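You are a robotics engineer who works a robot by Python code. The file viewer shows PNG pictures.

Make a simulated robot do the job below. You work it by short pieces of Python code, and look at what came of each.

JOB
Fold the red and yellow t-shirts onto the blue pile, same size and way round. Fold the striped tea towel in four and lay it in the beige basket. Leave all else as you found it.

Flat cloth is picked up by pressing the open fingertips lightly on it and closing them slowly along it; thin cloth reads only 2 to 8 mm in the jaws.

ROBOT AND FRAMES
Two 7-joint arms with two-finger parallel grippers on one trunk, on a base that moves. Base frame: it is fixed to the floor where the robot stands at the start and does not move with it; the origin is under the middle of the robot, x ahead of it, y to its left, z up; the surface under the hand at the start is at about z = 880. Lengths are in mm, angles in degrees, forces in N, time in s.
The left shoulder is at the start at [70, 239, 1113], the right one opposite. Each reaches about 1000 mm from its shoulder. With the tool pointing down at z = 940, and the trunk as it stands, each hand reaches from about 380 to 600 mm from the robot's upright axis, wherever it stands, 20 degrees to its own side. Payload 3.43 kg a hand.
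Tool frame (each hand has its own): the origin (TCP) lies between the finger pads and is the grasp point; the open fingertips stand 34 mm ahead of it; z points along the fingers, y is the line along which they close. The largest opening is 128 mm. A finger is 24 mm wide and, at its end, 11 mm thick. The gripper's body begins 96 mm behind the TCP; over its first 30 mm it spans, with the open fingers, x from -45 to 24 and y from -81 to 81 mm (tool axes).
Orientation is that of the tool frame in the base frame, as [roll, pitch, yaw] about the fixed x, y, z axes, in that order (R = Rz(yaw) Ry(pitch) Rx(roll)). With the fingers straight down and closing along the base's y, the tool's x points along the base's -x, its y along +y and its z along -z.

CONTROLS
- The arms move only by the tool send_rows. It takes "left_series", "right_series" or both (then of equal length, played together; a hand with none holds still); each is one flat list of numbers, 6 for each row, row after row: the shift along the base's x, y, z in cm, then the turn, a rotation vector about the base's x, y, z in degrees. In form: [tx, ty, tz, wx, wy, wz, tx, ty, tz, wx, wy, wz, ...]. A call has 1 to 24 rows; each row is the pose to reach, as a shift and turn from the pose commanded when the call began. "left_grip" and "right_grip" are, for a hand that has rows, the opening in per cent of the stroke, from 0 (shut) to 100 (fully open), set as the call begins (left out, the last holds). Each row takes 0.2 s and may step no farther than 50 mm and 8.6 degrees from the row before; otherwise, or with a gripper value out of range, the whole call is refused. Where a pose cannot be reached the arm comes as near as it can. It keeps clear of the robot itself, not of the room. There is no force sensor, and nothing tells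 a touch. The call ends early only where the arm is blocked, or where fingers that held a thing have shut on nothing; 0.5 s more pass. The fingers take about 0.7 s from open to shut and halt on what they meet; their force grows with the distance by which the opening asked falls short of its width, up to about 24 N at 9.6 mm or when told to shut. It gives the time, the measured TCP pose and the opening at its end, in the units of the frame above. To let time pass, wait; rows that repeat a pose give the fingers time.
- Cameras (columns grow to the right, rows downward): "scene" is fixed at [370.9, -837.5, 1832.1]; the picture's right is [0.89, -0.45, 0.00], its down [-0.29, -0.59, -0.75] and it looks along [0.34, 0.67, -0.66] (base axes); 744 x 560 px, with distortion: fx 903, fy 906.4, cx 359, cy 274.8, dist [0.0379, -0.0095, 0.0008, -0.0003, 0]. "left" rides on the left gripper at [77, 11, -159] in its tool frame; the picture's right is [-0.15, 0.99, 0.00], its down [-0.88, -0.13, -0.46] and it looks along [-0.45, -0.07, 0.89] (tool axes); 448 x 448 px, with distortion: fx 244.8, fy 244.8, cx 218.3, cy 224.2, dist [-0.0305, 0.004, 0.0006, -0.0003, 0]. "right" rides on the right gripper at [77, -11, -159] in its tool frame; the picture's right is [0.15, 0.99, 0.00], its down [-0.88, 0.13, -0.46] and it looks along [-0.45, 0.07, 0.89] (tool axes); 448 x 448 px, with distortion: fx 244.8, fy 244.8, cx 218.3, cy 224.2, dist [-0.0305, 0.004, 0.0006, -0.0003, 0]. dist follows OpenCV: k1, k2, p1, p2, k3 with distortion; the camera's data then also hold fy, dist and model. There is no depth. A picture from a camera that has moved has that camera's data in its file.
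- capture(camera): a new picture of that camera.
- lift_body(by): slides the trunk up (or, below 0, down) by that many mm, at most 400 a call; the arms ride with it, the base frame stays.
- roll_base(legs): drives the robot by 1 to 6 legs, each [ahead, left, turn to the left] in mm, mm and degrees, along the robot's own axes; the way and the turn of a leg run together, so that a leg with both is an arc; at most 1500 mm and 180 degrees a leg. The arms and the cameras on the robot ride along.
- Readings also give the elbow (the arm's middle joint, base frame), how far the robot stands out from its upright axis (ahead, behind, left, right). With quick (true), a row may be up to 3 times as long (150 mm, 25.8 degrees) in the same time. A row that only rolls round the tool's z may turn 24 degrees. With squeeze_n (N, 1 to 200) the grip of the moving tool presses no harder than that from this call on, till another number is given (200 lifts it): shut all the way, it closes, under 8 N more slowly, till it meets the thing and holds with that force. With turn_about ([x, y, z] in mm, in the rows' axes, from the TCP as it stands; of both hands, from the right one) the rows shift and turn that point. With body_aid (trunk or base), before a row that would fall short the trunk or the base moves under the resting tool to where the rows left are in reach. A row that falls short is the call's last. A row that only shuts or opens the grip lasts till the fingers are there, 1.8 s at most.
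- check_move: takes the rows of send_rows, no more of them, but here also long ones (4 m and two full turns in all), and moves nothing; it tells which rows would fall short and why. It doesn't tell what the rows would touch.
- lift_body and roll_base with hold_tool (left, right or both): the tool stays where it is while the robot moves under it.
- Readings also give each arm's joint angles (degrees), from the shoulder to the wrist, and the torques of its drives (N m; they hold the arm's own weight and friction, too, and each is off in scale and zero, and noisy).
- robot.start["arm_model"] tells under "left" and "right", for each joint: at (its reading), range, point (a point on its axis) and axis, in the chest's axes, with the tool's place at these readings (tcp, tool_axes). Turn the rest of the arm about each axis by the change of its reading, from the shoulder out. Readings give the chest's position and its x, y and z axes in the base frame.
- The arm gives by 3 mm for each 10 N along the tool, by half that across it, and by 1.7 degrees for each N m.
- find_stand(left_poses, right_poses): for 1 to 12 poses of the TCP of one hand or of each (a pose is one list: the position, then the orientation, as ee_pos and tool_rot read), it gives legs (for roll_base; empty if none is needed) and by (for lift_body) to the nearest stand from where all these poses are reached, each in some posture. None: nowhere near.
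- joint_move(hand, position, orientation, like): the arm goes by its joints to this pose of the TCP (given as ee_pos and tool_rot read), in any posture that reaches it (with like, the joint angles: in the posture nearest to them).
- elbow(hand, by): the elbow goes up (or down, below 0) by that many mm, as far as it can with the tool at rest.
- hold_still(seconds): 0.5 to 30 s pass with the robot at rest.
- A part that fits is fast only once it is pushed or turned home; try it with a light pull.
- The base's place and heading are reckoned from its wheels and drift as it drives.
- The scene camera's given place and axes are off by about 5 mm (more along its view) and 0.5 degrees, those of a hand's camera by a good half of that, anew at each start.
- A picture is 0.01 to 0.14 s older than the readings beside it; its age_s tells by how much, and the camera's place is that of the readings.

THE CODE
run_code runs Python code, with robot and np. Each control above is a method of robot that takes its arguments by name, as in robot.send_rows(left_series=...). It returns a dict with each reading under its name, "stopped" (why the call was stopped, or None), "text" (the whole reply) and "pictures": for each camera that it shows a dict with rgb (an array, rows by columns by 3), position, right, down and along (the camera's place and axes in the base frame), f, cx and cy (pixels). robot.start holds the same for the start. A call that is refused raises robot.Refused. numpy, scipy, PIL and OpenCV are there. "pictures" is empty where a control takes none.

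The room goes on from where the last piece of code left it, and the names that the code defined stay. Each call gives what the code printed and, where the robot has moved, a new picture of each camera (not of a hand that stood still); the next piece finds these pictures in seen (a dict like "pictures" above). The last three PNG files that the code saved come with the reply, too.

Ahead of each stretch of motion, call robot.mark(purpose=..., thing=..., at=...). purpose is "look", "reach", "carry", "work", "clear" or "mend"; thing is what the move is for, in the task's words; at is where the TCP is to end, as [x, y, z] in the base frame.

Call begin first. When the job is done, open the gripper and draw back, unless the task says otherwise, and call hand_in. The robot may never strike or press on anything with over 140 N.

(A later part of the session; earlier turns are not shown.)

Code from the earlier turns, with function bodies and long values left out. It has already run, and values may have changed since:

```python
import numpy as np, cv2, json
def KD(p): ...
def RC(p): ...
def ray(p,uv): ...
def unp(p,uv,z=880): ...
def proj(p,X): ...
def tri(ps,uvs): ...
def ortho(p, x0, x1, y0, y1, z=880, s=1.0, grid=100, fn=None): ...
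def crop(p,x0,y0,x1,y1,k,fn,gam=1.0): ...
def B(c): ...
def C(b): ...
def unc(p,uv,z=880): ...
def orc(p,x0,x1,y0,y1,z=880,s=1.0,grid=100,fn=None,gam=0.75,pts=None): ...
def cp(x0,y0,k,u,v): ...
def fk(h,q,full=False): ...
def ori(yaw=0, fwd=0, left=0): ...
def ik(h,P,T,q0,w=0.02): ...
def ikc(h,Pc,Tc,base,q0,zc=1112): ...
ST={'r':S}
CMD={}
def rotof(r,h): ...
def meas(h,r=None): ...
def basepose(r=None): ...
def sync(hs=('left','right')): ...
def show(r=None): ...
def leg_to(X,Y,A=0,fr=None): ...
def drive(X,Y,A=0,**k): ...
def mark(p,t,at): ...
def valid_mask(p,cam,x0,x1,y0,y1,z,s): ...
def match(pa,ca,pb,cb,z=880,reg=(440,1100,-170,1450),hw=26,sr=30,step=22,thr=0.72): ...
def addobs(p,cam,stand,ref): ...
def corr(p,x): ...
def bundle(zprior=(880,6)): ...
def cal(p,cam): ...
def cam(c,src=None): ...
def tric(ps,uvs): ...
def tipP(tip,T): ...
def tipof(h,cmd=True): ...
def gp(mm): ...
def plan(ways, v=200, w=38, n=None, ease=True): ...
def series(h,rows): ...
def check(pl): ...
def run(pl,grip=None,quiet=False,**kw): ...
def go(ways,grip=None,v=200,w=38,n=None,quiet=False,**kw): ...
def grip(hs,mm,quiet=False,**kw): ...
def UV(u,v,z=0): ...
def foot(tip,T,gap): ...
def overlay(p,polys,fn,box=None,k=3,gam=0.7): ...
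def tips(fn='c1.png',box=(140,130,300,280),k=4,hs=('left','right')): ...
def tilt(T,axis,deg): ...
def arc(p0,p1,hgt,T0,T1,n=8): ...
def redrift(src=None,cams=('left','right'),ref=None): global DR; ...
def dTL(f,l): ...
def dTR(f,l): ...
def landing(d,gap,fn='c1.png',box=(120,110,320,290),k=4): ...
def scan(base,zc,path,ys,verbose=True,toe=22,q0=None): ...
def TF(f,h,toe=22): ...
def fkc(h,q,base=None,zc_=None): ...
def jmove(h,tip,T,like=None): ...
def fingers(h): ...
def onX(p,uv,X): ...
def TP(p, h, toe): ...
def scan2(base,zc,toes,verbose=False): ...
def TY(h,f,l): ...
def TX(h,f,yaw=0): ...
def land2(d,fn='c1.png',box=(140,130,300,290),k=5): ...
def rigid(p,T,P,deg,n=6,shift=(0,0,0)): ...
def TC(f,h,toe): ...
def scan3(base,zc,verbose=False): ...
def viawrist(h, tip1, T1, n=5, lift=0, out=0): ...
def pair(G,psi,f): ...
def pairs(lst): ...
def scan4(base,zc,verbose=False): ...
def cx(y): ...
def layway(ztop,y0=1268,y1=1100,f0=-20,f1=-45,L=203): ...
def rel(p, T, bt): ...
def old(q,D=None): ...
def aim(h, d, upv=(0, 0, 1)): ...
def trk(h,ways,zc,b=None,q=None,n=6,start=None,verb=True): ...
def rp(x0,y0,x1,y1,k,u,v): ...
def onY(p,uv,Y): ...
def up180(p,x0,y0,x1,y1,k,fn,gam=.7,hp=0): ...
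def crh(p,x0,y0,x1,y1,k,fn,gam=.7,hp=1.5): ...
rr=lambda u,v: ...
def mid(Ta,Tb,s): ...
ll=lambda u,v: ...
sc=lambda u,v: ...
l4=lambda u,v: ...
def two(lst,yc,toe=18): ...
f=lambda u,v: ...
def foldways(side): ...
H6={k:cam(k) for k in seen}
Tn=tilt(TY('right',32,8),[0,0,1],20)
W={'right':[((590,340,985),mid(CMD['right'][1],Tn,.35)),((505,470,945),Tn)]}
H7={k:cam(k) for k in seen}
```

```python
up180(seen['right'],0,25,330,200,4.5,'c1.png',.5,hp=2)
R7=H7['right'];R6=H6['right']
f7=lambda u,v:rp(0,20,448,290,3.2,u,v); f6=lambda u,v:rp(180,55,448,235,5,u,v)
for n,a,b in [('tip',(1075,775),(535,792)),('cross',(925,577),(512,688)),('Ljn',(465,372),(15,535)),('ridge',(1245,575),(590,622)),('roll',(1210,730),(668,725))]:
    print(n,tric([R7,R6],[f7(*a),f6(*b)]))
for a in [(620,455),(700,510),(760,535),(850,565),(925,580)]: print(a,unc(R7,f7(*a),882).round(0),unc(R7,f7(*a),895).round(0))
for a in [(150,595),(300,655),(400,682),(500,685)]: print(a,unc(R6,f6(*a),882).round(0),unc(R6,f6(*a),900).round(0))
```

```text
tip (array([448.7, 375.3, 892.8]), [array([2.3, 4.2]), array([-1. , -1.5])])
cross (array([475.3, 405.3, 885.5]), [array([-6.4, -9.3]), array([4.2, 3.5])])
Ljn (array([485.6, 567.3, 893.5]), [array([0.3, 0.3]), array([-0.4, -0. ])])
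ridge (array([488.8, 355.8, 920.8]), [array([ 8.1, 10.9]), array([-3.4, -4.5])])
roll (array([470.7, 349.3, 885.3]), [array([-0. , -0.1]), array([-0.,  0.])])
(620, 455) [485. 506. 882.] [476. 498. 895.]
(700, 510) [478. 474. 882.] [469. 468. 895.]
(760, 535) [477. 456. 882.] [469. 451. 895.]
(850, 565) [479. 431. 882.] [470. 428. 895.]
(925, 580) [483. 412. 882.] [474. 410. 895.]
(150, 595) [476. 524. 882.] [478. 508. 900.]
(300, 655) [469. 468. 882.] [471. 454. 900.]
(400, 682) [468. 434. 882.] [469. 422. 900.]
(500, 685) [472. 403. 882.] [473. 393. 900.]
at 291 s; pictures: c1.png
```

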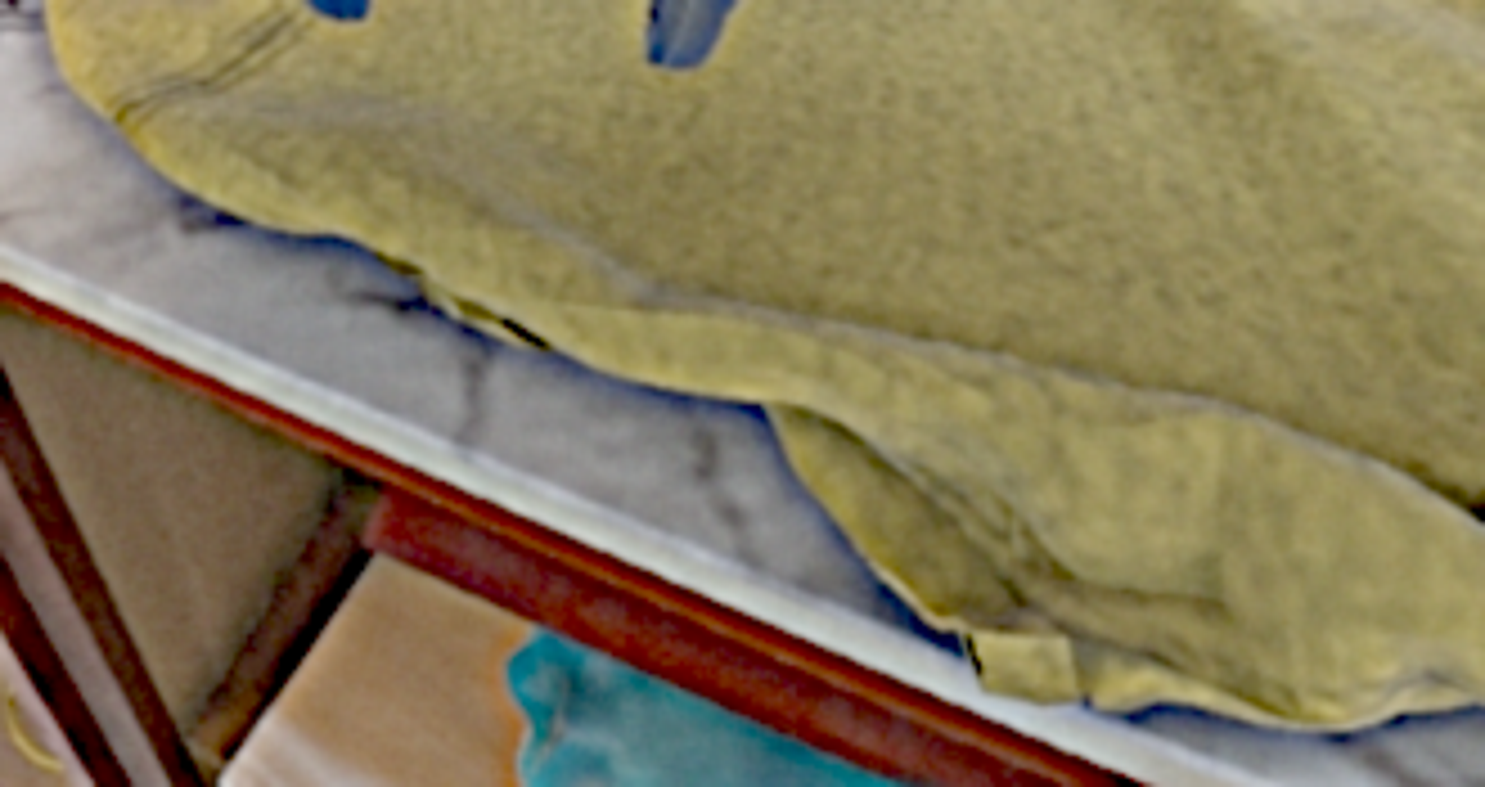

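```python
Tc=TF(3,'right',6); tc=np.array([489,487,888.5])
W={'right':[((494,484,935),mid(CMD['right'][1],Tc,.8)),(tc+[0,0,24],Tc),(tc,Tc)]}
trk('right',W['right'],1399)
pl=plan(W,v=90,w=40); r=check(pl)
mark('mend','yellow t-shirt collar rolled under',tipP(tc,Tc))
if 'every row' in r['text']: run(pl,grip=48)
```

```text
right [494 484 935] [  86.    6. -126.  130.   48.  -62.   61.] 0.0 0.0 elbow [ 640.  189. 1352.]
right [489. 487. 912.] [  88.    0. -130.  124.   56.  -57.   46.] 0.0 0.0 elbow [ 641.  231. 1367.]
right [489. 487. 888.] [  85.   -0. -132.  122.   53.  -56.   46.] 0.0 0.0 elbow [ 639.  232. 1346.]
every row is in reach
t 294.0 stopped None base [143.5 446.6  -0.1] chest z 1397.6
  left [ 849.5  265.7 1094. ] zdir [ 0.28  0.09 -0.96] ydir [-0.   -1.   -0.09] gap 38.1 q [92, -17, -110, 51, 87, -74, -111] err [ 0.9  0.5 -0.6]
  right [488.2 483.9 921. ] zdir [ 0.05  0.1  -0.99] ydir [-1.   -0.   -0.05] gap 46.9 q [85, 0, -131, 122, 54, -58, 46] err [ 1.   0.5 -1.3]
at 294 s; pictures: scene, right
```

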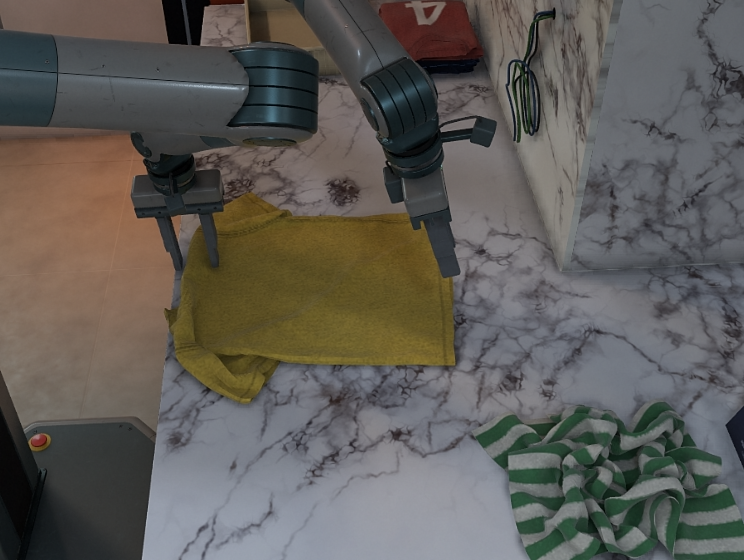

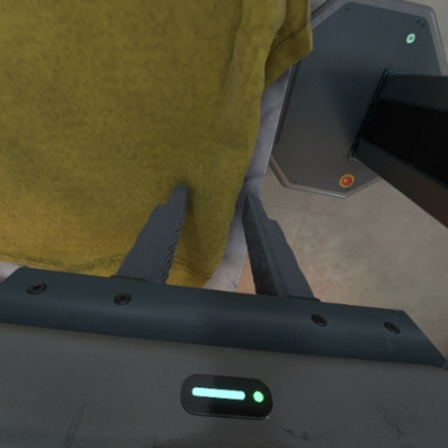

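```python
crh(seen['right'],90,20,350,295,4,'c1.png',.55,hp=1.2)
```

```text
at 294 s; pictures: c1.png
```

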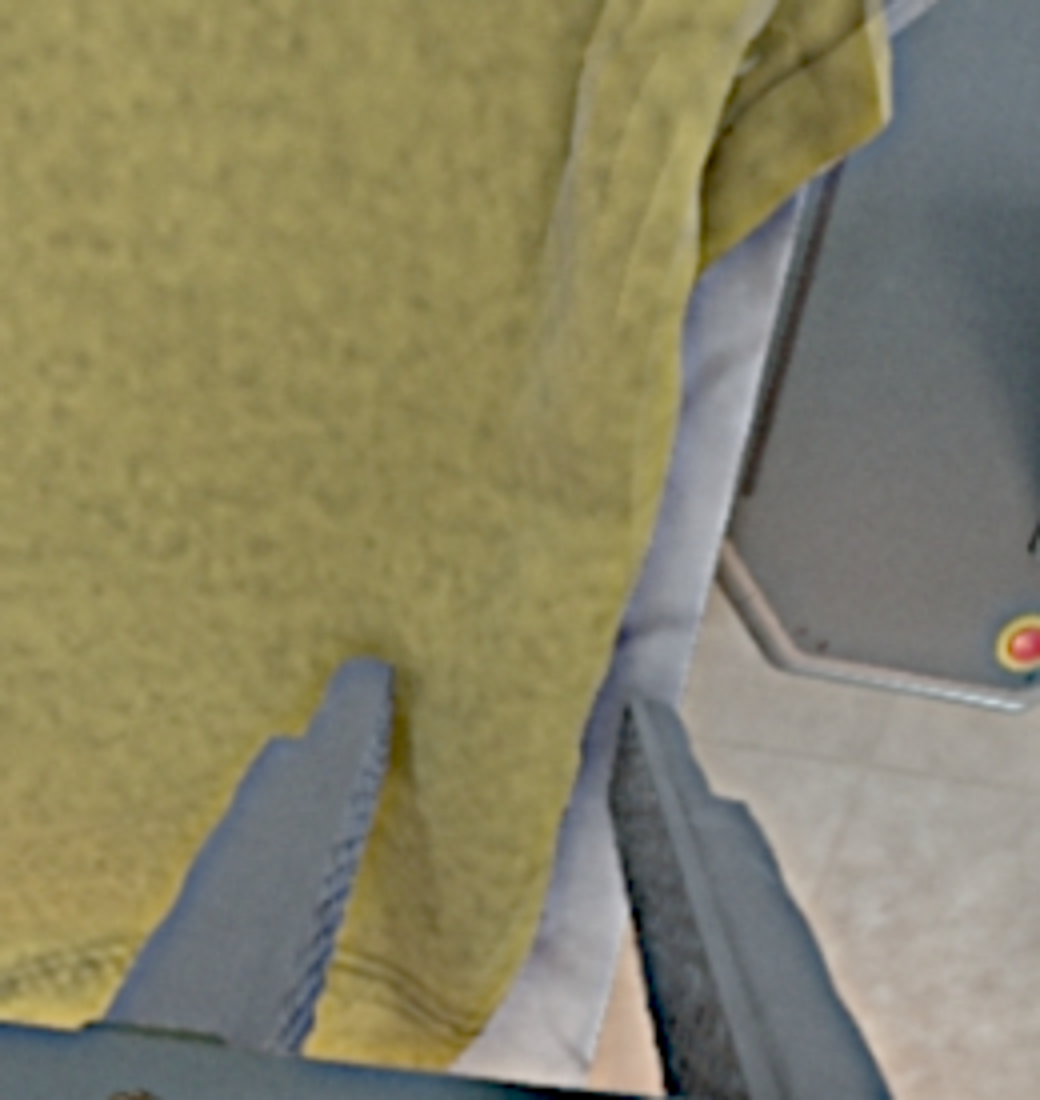

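```python
grip(['right'],0,squeeze_n=16)
if ST['r']['right_finger_gap']>1.2:
    go({'right':[((488,487,925),Tc),((470,487,950),Tc)]},v=90,grip=0,squeeze_n=200)
```

```text
t 296.4 stopped None base [143.5 446.6  -0.1] chest z 1397.7
  left [ 849.4  265.5 1093.8] zdir [ 0.28  0.09 -0.96] ydir [-0.   -1.   -0.09] gap 38.1 q [92, -17, -110, 51, 87, -74, -111] err [ 0.8  0.4 -0.8]
  right [488.6 484.1 921.3] zdir [ 0.05  0.11 -0.99] ydir [-1.   -0.   -0.05] gap 5.7 q [85, 0, -131, 122, 54, -57, 45] err [ 1.3  0.6 -1. ]
t 297.7 stopped None base [143.5 446.7  -0.1] chest z 1400.0
  left [ 849.4  265.9 1093.8] zdir [ 0.28  0.09 -0.96] ydir [-0.   -1.   -0.09] gap 38.1 q [92, -17, -110, 50, 87, -74, -111] err [ 0.8  0.7 -0.8]
  right [470.  483.7 982.9] zdir [ 0.06  0.11 -0.99] ydir [-1.   -0.   -0.06] gap 5.0 q [91, 0, -126, 130, 57, -61, 50] err [ 1.7  0.3 -0.9]
at 298 s; pictures: scene, right
```

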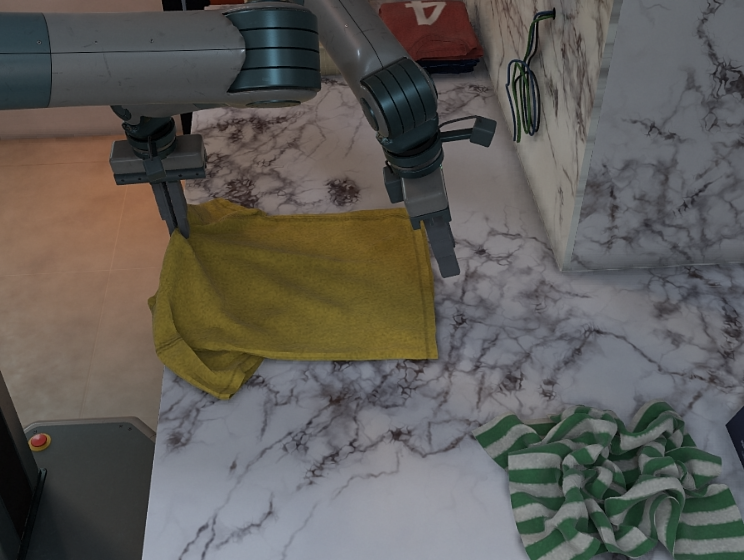

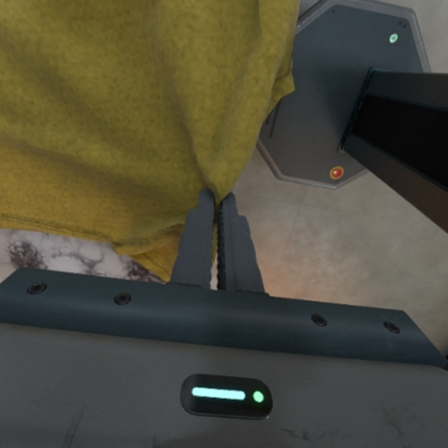

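```python
crh(seen['right'],110,0,350,295,4,'c1.png',.55,hp=1.2)
crh(seen['scene'],140,170,300,410,5,'c2.png',hp=1.2)
```

```text
at 298 s; pictures: c1.png, c2.png
```

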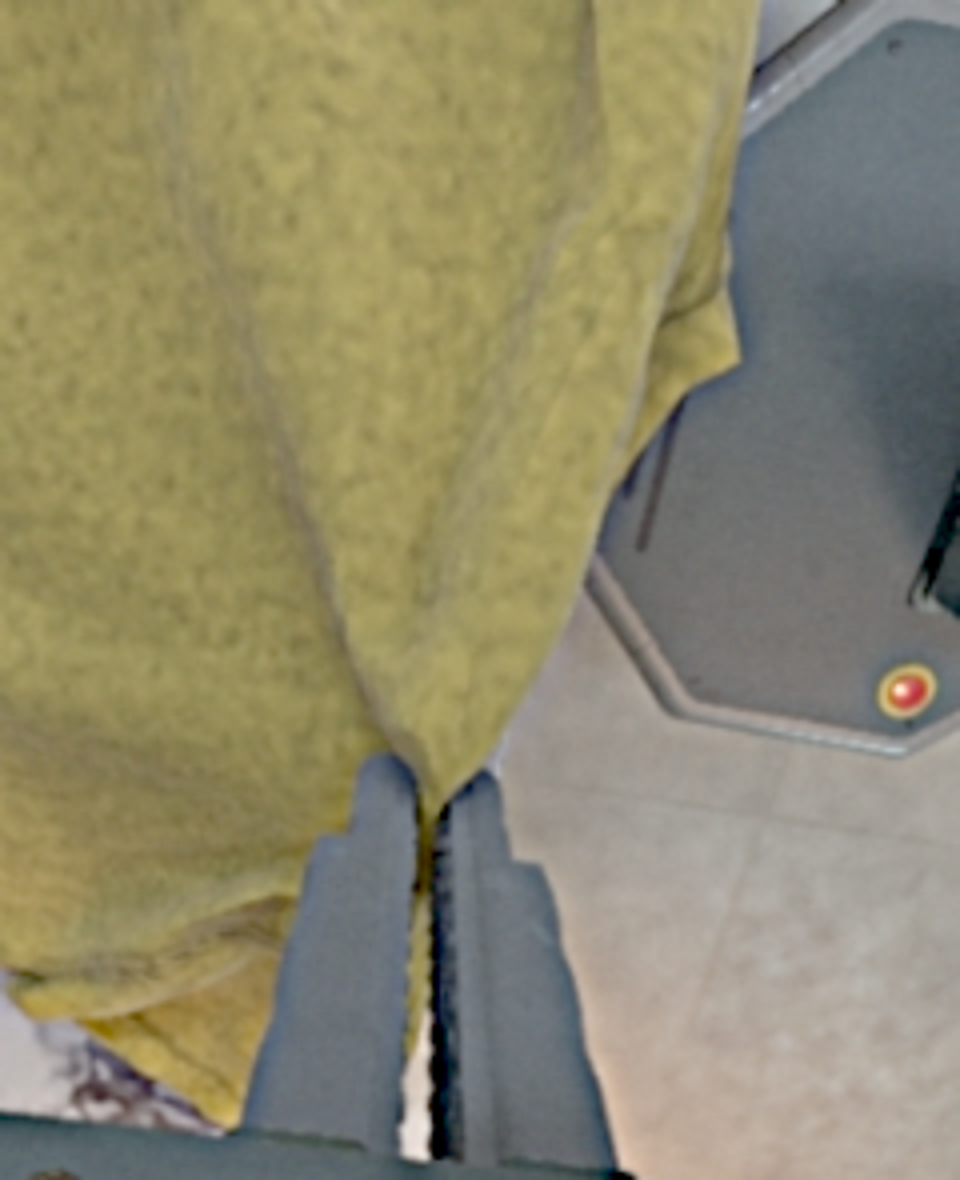

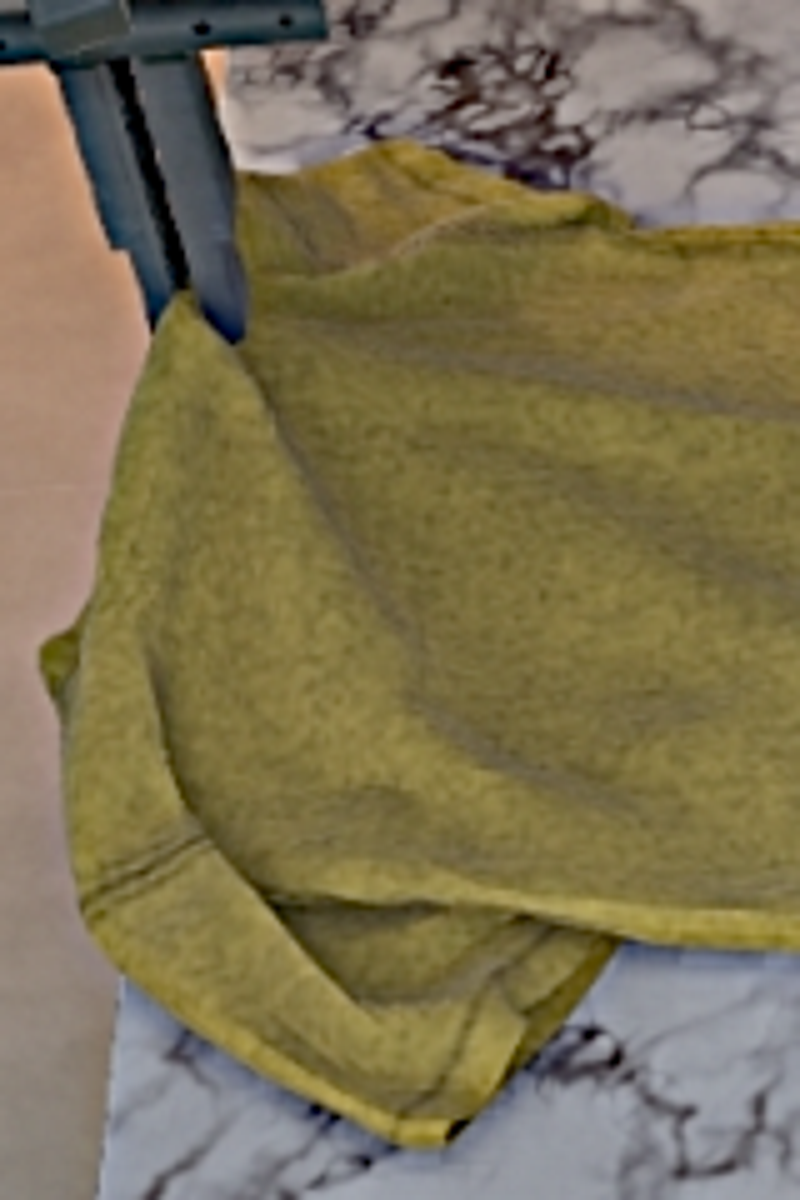

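```python
S=cam('scene'); print(unc(S,(437,359),882),unc(S,(433,290),882),unc(S,(410,208),882))
Th=TF(12,'left',0)
W={'right':[((440,482,935),Tc),((424,478,897),Tc)],
   'left':[((850,370,1010),mid(CMD['left'][1],Th,.6)),((838,455,925),Th)]}
for h in W: trk(h,W[h],1399)
pl=plan(W,v=150,w=42); r=check(pl)
mark('mend','yellow t-shirt collar rolled under',(424,478,930))
if 'every row' in r['text']: run(pl,grip={'left':40})
```

```text
[852.81249377 262.37249269 882.        ] [864.20699518 408.69792832 882.        ] [848.83847375 620.47862735 882.        ]
right [440 482 935] [  87.   -1. -128.  132.   53.  -64.   54.] 0.0 0.0 elbow [ 640.  244. 1359.]
right [424 478 897] [  82.   -2. -131.  130.   48.  -65.   56.] 0.0 0.0 elbow [ 634.  248. 1318.]
left [ 850  370 1010] [  89.   -2. -111.   67.   84.  -69.  -54.] 0.0 0.0 elbow [ 641.  640. 1382.]
left [838 455 925] [  82.    9. -113.   75.   76.  -61.  -16.] 0.0 0.0 elbow [ 637.  725. 1332.]
every row is in reach
t 301.5 stopped None base [143.5 446.7  -0.1] chest z 1399.0
  left [831.7 455.3 957.2] zdir [ 0.21 -0.   -0.98] ydir [0.98 0.   0.21] gap 41.1 q [84, 9, -114, 76, 77, -60, -15] err [ 0.8  0.3 -1.1]
  right [422.9 475.1 930.4] zdir [ 0.05  0.11 -0.99] ydir [-1.   -0.   -0.05] gap 5.0 q [82, -2, -131, 131, 47, -66, 56] err [ 0.7  0.7 -0.4]
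at 302 s; pictures: scene, right, left
```

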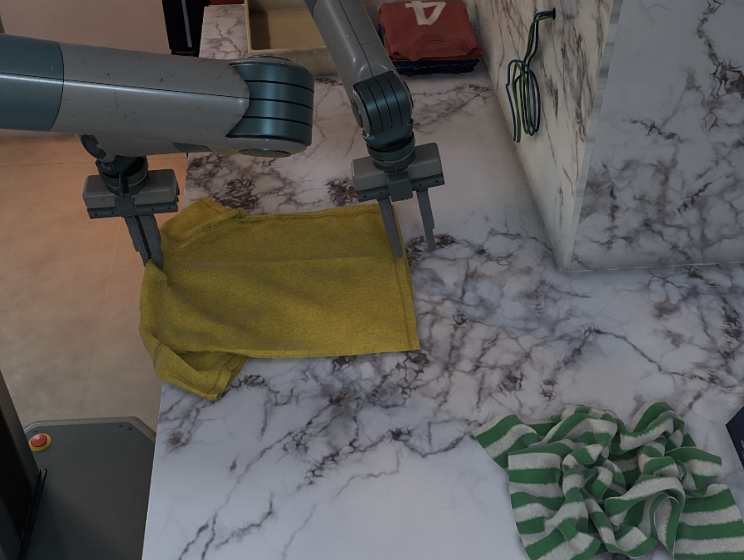

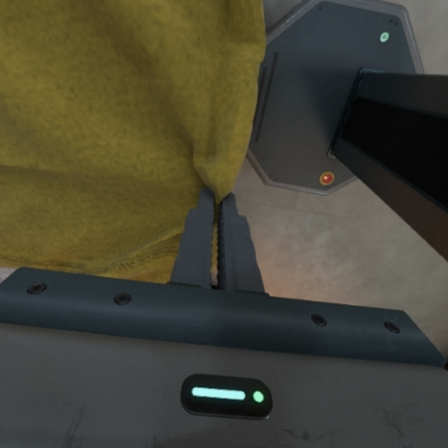

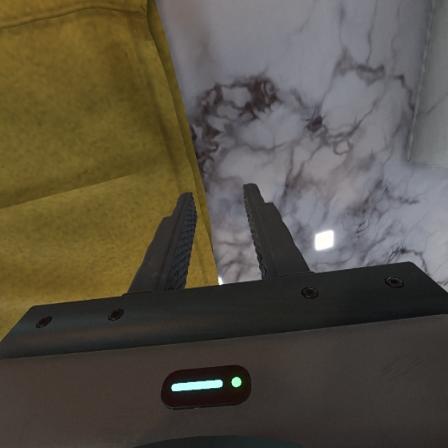

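```python
crh(seen['right'],110,0,350,295,4,'c1.png',.55,hp=1.2)
crh(seen['scene'],120,170,300,410,5,'c2.png',hp=1.2)
orc(cam('left'),740,920,380,640,z=882,s=4,grid=20,gam=.6,fn='c3.png')
```

```text
at 302 s; pictures: c1.png, c2.png, c3.png
```

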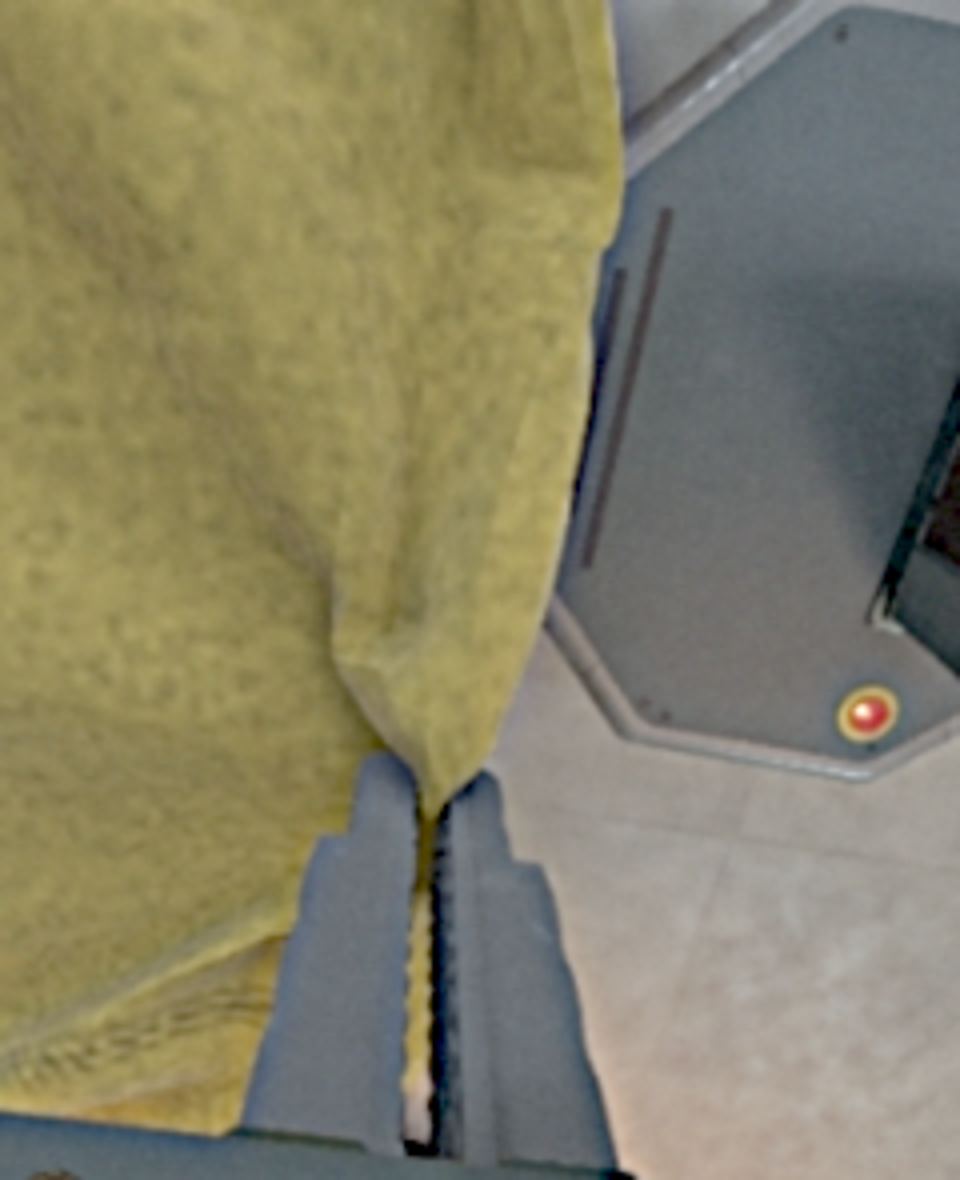

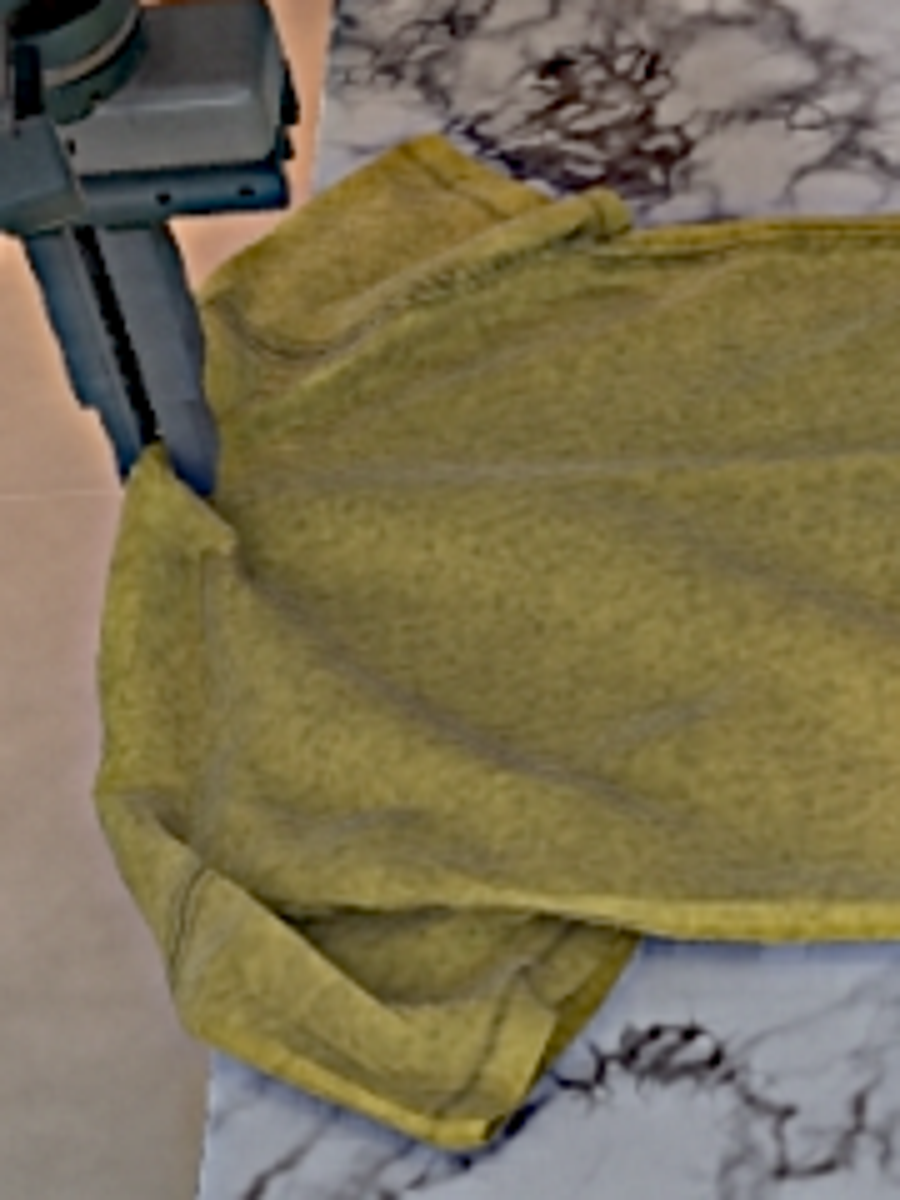

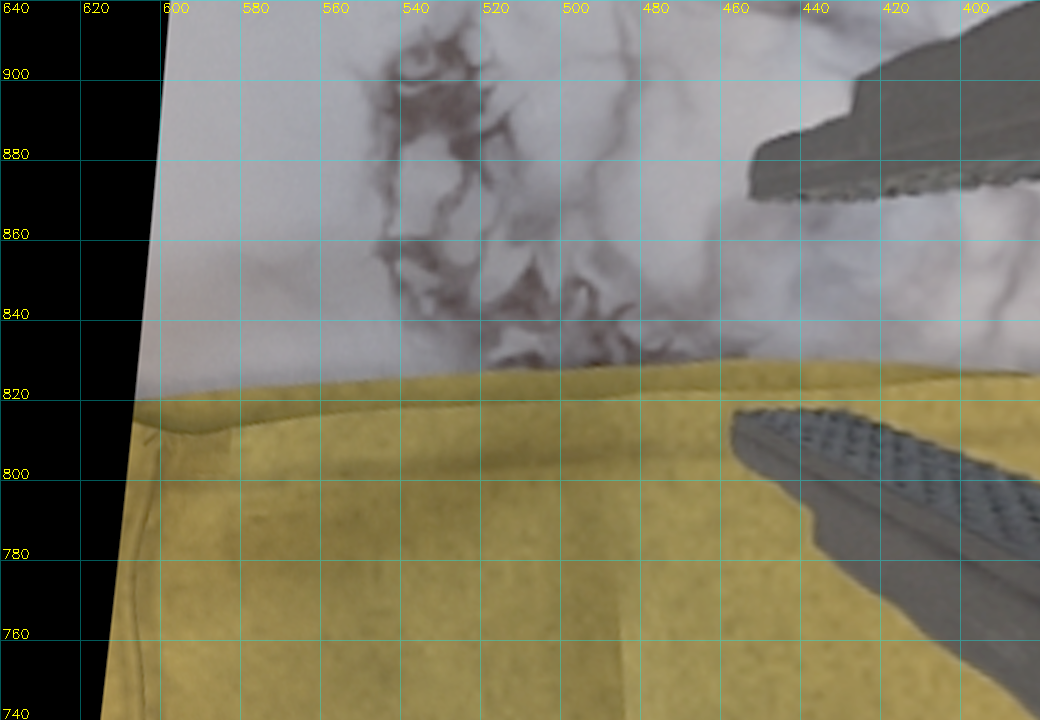

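```python
Th=TF(-3,'left',0); th=np.array([813,448,881.8])
pl=plan({'left':[(th+[0,0,16],Th),(th,Th)]},v=90,w=38); r=check(pl)
mark('mend','yellow t-shirt hem, to draw the collar flat',tipP(th,Th))
run(pl); grip(['left'],0,squeeze_n=16)
if ST['r']['left_finger_gap']>1.5:
    go({'right':[((424,478,900),Tc),((426,470,945),Tc)]},grip=36,v=[8,110],squeeze_n=200)
```

```text
every row is in reach
t 302.7 stopped None base [143.5 446.7  -0.1] chest z 1398.8
  left [815.8 447.9 915.6] zdir [-0.06 -0.   -1.  ] ydir [ 1.   -0.   -0.06] gap 41.1 q [78, 4, -111, 59, 93, -67, -34] err [ 1.  -0.1 -0.2]
  right [422.7 475.1 930.5] zdir [ 0.05  0.11 -0.99] ydir [-1.   -0.   -0.05] gap 5.0 q [82, -3, -131, 131, 47, -66, 57] err [ 0.4  0.7 -0.3]
t 304.5 stopped None base [143.5 446.6  -0.1] chest z 1398.8
  left [815.8 447.8 915.9] zdir [-0.05 -0.   -1.  ] ydir [ 1.   -0.   -0.05] gap 3.3 q [78, 4, -111, 59, 93, -67, -34] err [ 1.1 -0.2  0.1]
  right [422.9 475.  930.4] zdir [ 0.05  0.11 -0.99] ydir [-1.   -0.   -0.05] gap 5.0 q [82, -3, -131, 131, 47, -66, 57] err [ 0.7  0.6 -0.4]
t 306.1 stopped None base [143.5 446.7  -0.1] chest z 1398.8
  left [815.8 447.8 915.9] zdir [-0.05 -0.   -1.  ] ydir [ 1.   -0.   -0.05] gap 3.3 q [78, 4, -111, 59, 93, -67, -34] err [ 1.1 -0.2  0.1]
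  right [425.3 466.7 978.4] zdir [ 0.05  0.11 -0.99] ydir [-1.   -0.   -0.05] gap 36.0 q [87, -1, -127, 136, 52, -67, 57] err [ 1.1  0.3 -0.4]
at 306 s; pictures: scene, right, left
```

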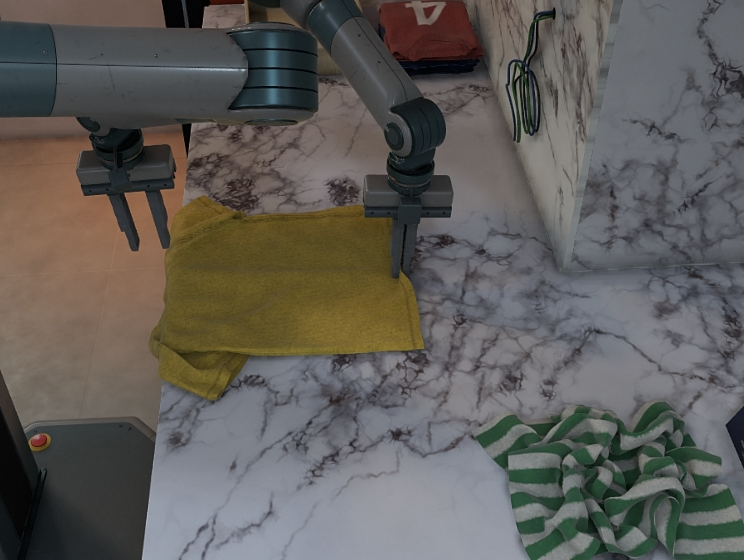

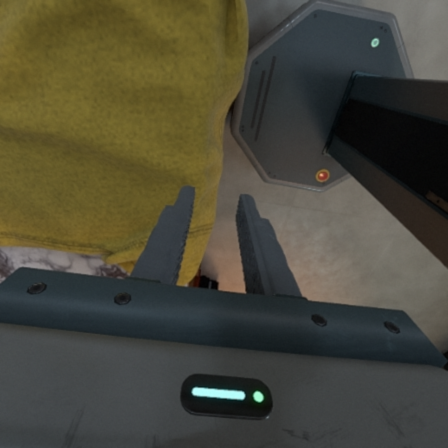

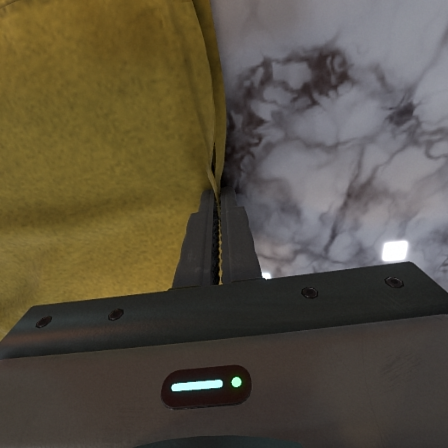

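```python
crh(seen['right'],110,0,350,295,4,'c1.png',.55,hp=1.2)
crh(seen['scene'],120,170,300,410,5,'c2.png',hp=1.2)
```

```text
at 306 s; pictures: c1.png, c2.png
```

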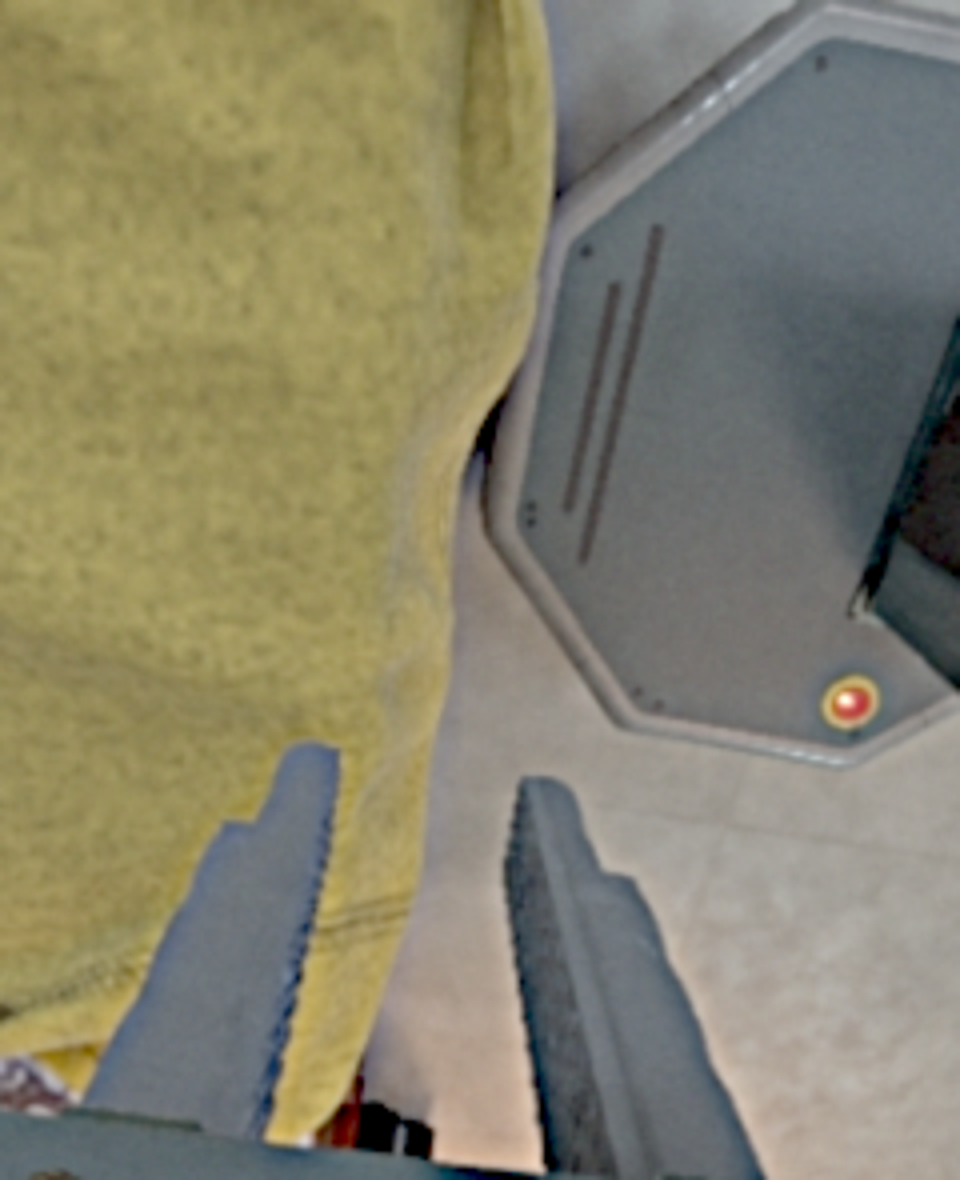

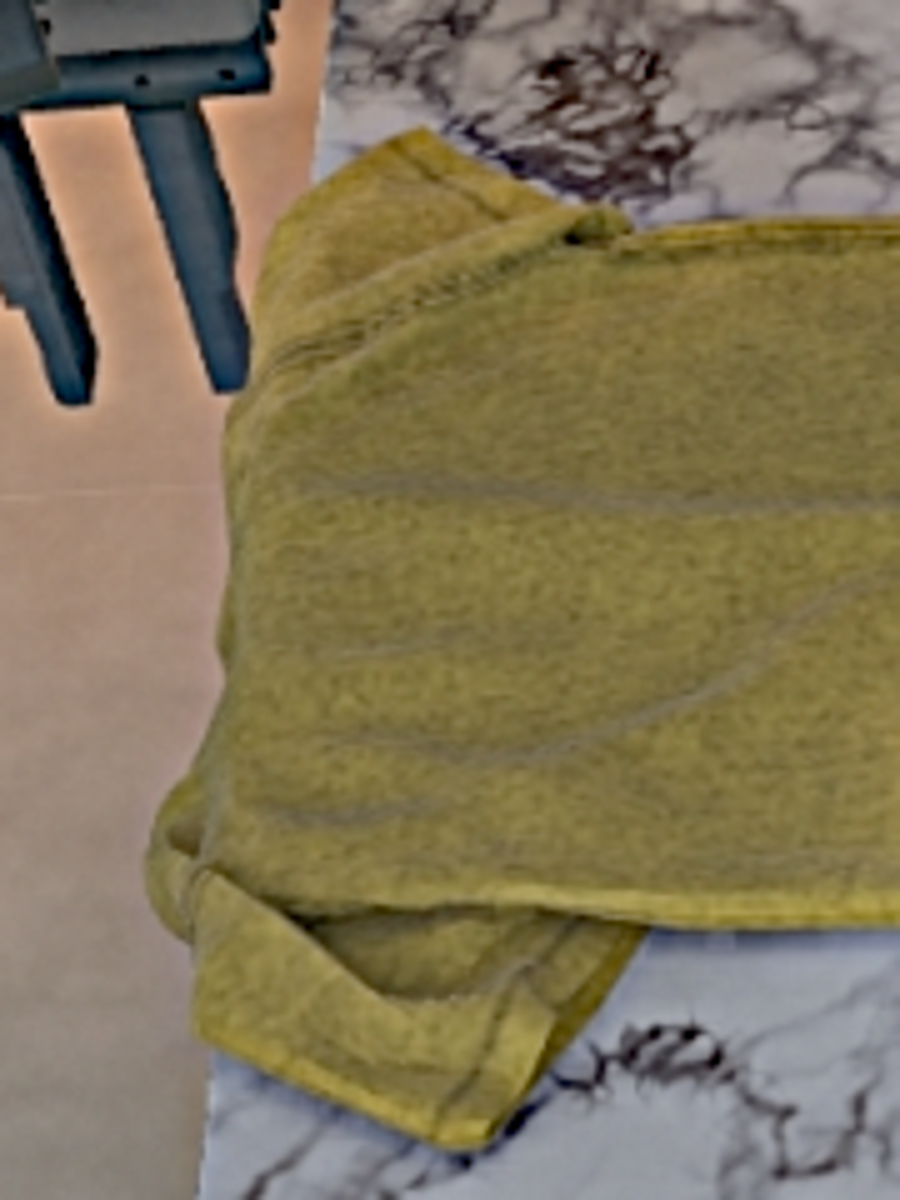

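```python
Tr=TY('right',0,5)
W={'left':[((850,448,886),TF(8,'left',0)),((915,446,888),TF(16,'left',0))],
   'right':[((500,400,965),mid(CMD['right'][1],Tr,.4)),((590,235,975),Tr)]}
for h in W: trk(h,W[h],1399)
pl=plan(W,v=130,w=40); r=check(pl)
mark('mend','yellow t-shirt collar: draw it up flat',(905,446,920))
if 'every row' in r['text']: run(pl,grip={'left':0,'right':38},squeeze_n=200)
```

```text
left [850 448 886] [  79.    5. -114.   63.   83.  -59.  -26.] 0.0 0.0 elbow [ 634.  692. 1305.]
left [915 446 888] [  78.    1. -114.   52.   80.  -54.  -29.] 0.0 0.0 elbow [ 631.  666. 1296.]
right [500 400 965] [  89.   17. -124.  135.   59.  -64.   71.] 0.0 0.0 elbow [ 630.  105. 1378.]
right [590 235 975] [  93.   46. -123.  127.   72.  -59.   84.] 0.0 0.0 elbow [ 530.  -83. 1399.]
every row is in reach
t 310.9 stopped None base [143.5 446.6  -0.1] chest z 1399.2
  left [906.4 446.2 920.2] zdir [ 0.28 -0.   -0.96] ydir [ 0.96 -0.    0.28] gap 3.1 q [78, 2, -114, 54, 79, -54, -28] err [ 0.8  0.2 -0.5]
  right [ 591.4  232.2 1008. ] zdir [-0.    0.09 -1.  ] ydir [-0.    1.    0.09] gap 39.0 q [94, 46, -124, 128, 72, -59, 84] err [ 1.4  0.2 -0.9]
at 311 s; pictures: scene, right, left
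```

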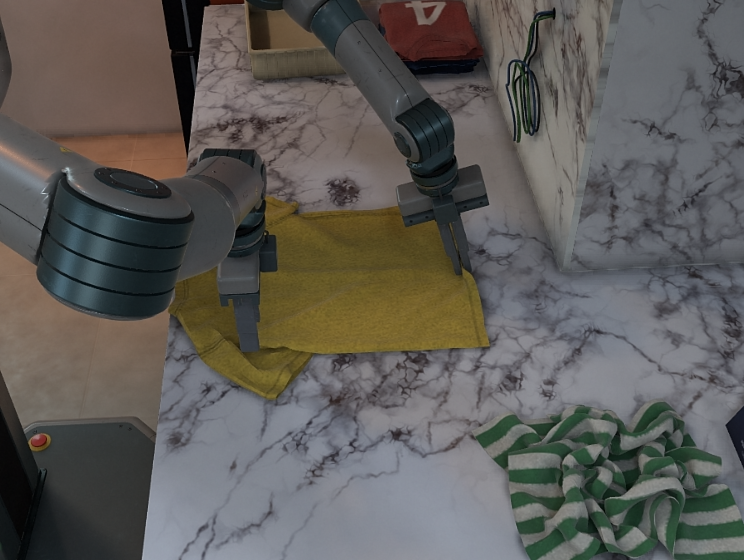

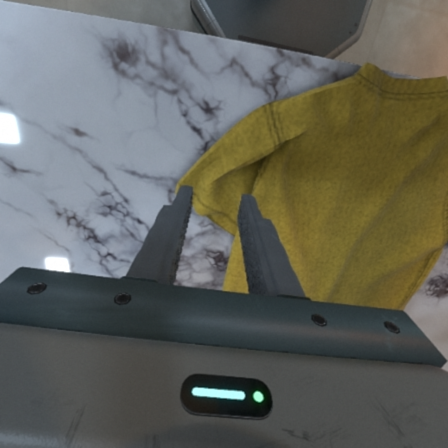

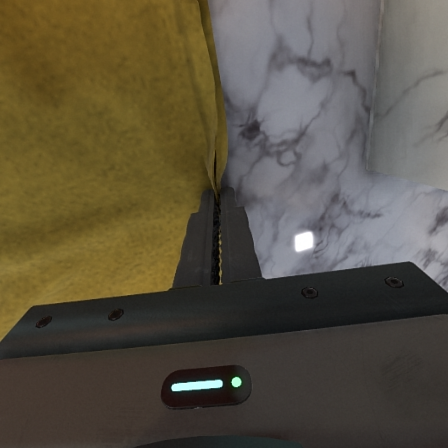

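```python
up180(seen['right'],130,0,448,260,4,'c1.png',.6,hp=1.2)
orc(cam('scene'),400,980,150,720,z=883,s=1.9,gam=.7,fn='c2.png')
```

```text
at 311 s; pictures: c1.png, c2.png
```

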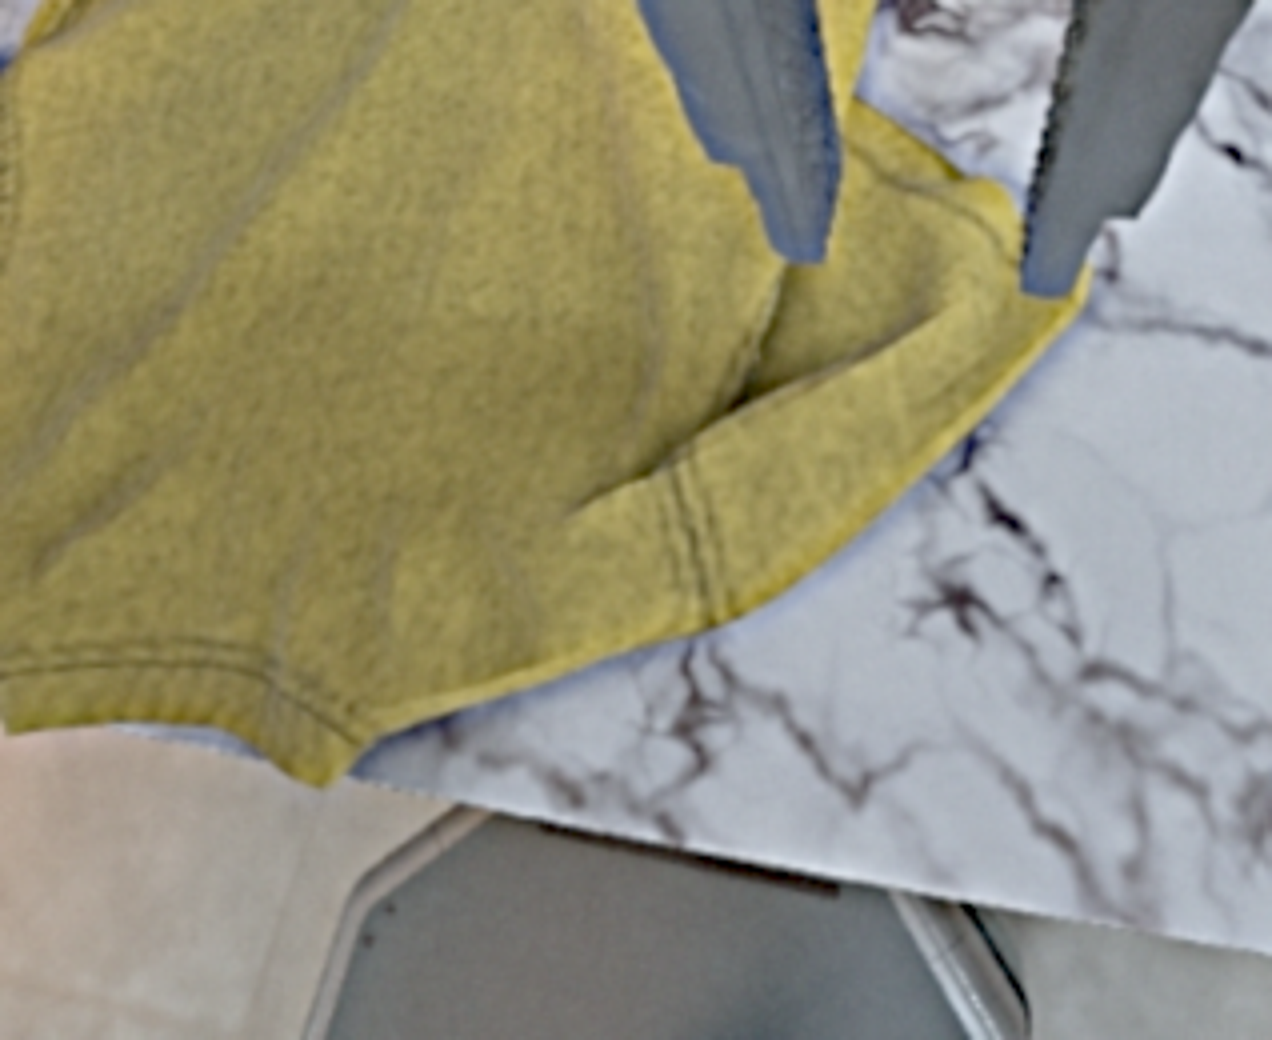

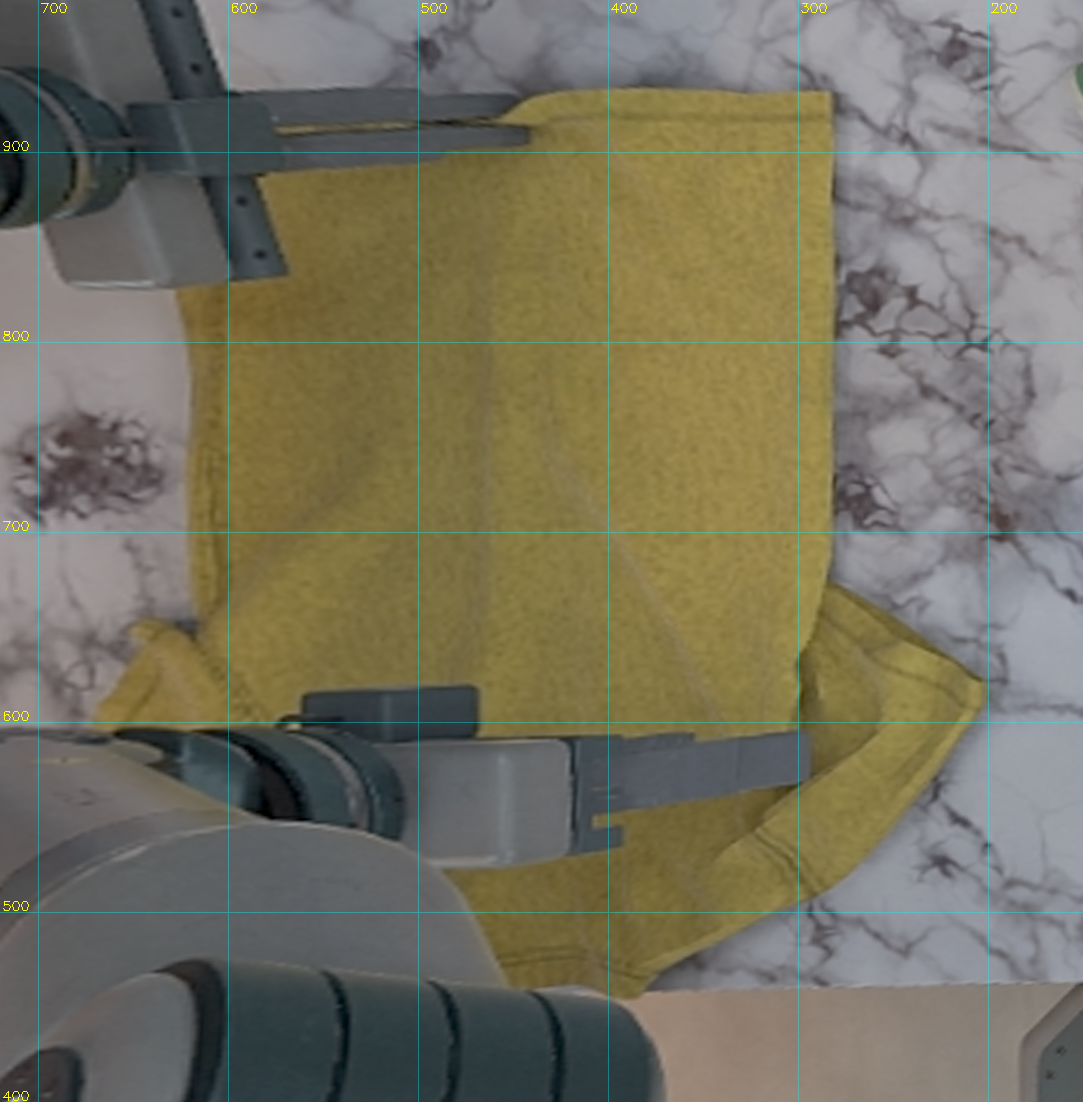

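```python
Tl=TY('left',20,5)
W={'left':[((919,446,888),TF(16,'left',0)),((957,446,888.5),TF(22,'left',0)),((945,420,935),mid(TF(22,'left',0),Tl,.25)),((918,360,960),mid(TF(22,'left',0),Tl,.7))]}
trk('left',W['left'],1399)
pl=plan(W,v=[12,100,150,180],w=42); r=check(pl)
mark('reach','yellow t-shirt right hem corner',(905,295,915))
if 'every row' in r['text']:
    run(pl,grip=20)
    r=robot.lift_body(by=-145,hold_tool='both'); ST['r']=r; sync(); show()
```

```text
left [919 446 888] [  77.    1. -114.   51.   80.  -54.  -31.] 0.0 0.0 elbow [ 631.  663. 1295.]
left [957. 446. 888.] [  76.   -1. -115.   45.   77.  -50.  -31.] 0.0 0.0 elbow [ 627.  647. 1286.]
left [945 420 935] [  81.   -2. -116.   50.   79.  -55.  -50.] 0.0 0.0 elbow [ 635.  640. 1323.]
left [918 360 960] [  84.   -9. -117.   49.   82.  -60.  -87.] 0.0 0.0 elbow [ 629.  589. 1340.]
every row is in reach
t 314.2 stopped None base [143.5 446.7  -0.1] chest z 1398.4
  left [908.  358.2 991.2] zdir [ 0.34  0.05 -0.94] ydir [ 0.42 -0.9   0.1 ] gap 20.1 q [85, -9, -118, 50, 82, -60, -86] err [ 1.5  0.  -0.7]
  right [ 591.4  232.4 1007.9] zdir [-0.    0.09 -1.  ] ydir [-0.01  1.    0.09] gap 39.0 q [94, 46, -124, 128, 72, -59, 84] err [ 1.4  0.4 -1. ]
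t 317.1 stopped None base [143.5 446.7  -0.1] chest z 1253.1
  left [907.8 357.7 992.3] zdir [ 0.34  0.05 -0.94] ydir [ 0.42 -0.9   0.1 ] gap 20.1 q [98, -5, -112, 59, 88, -69, -87] err [0. 0. 0.]
  right [ 590.9  232.3 1008.8] zdir [-0.    0.09 -1.  ] ydir [-0.    1.    0.09] gap 39.0 q [110, 50, -117, 133, 93, -68, 80] err [0. 0. 0.]
at 317 s; pictures: scene, left
```

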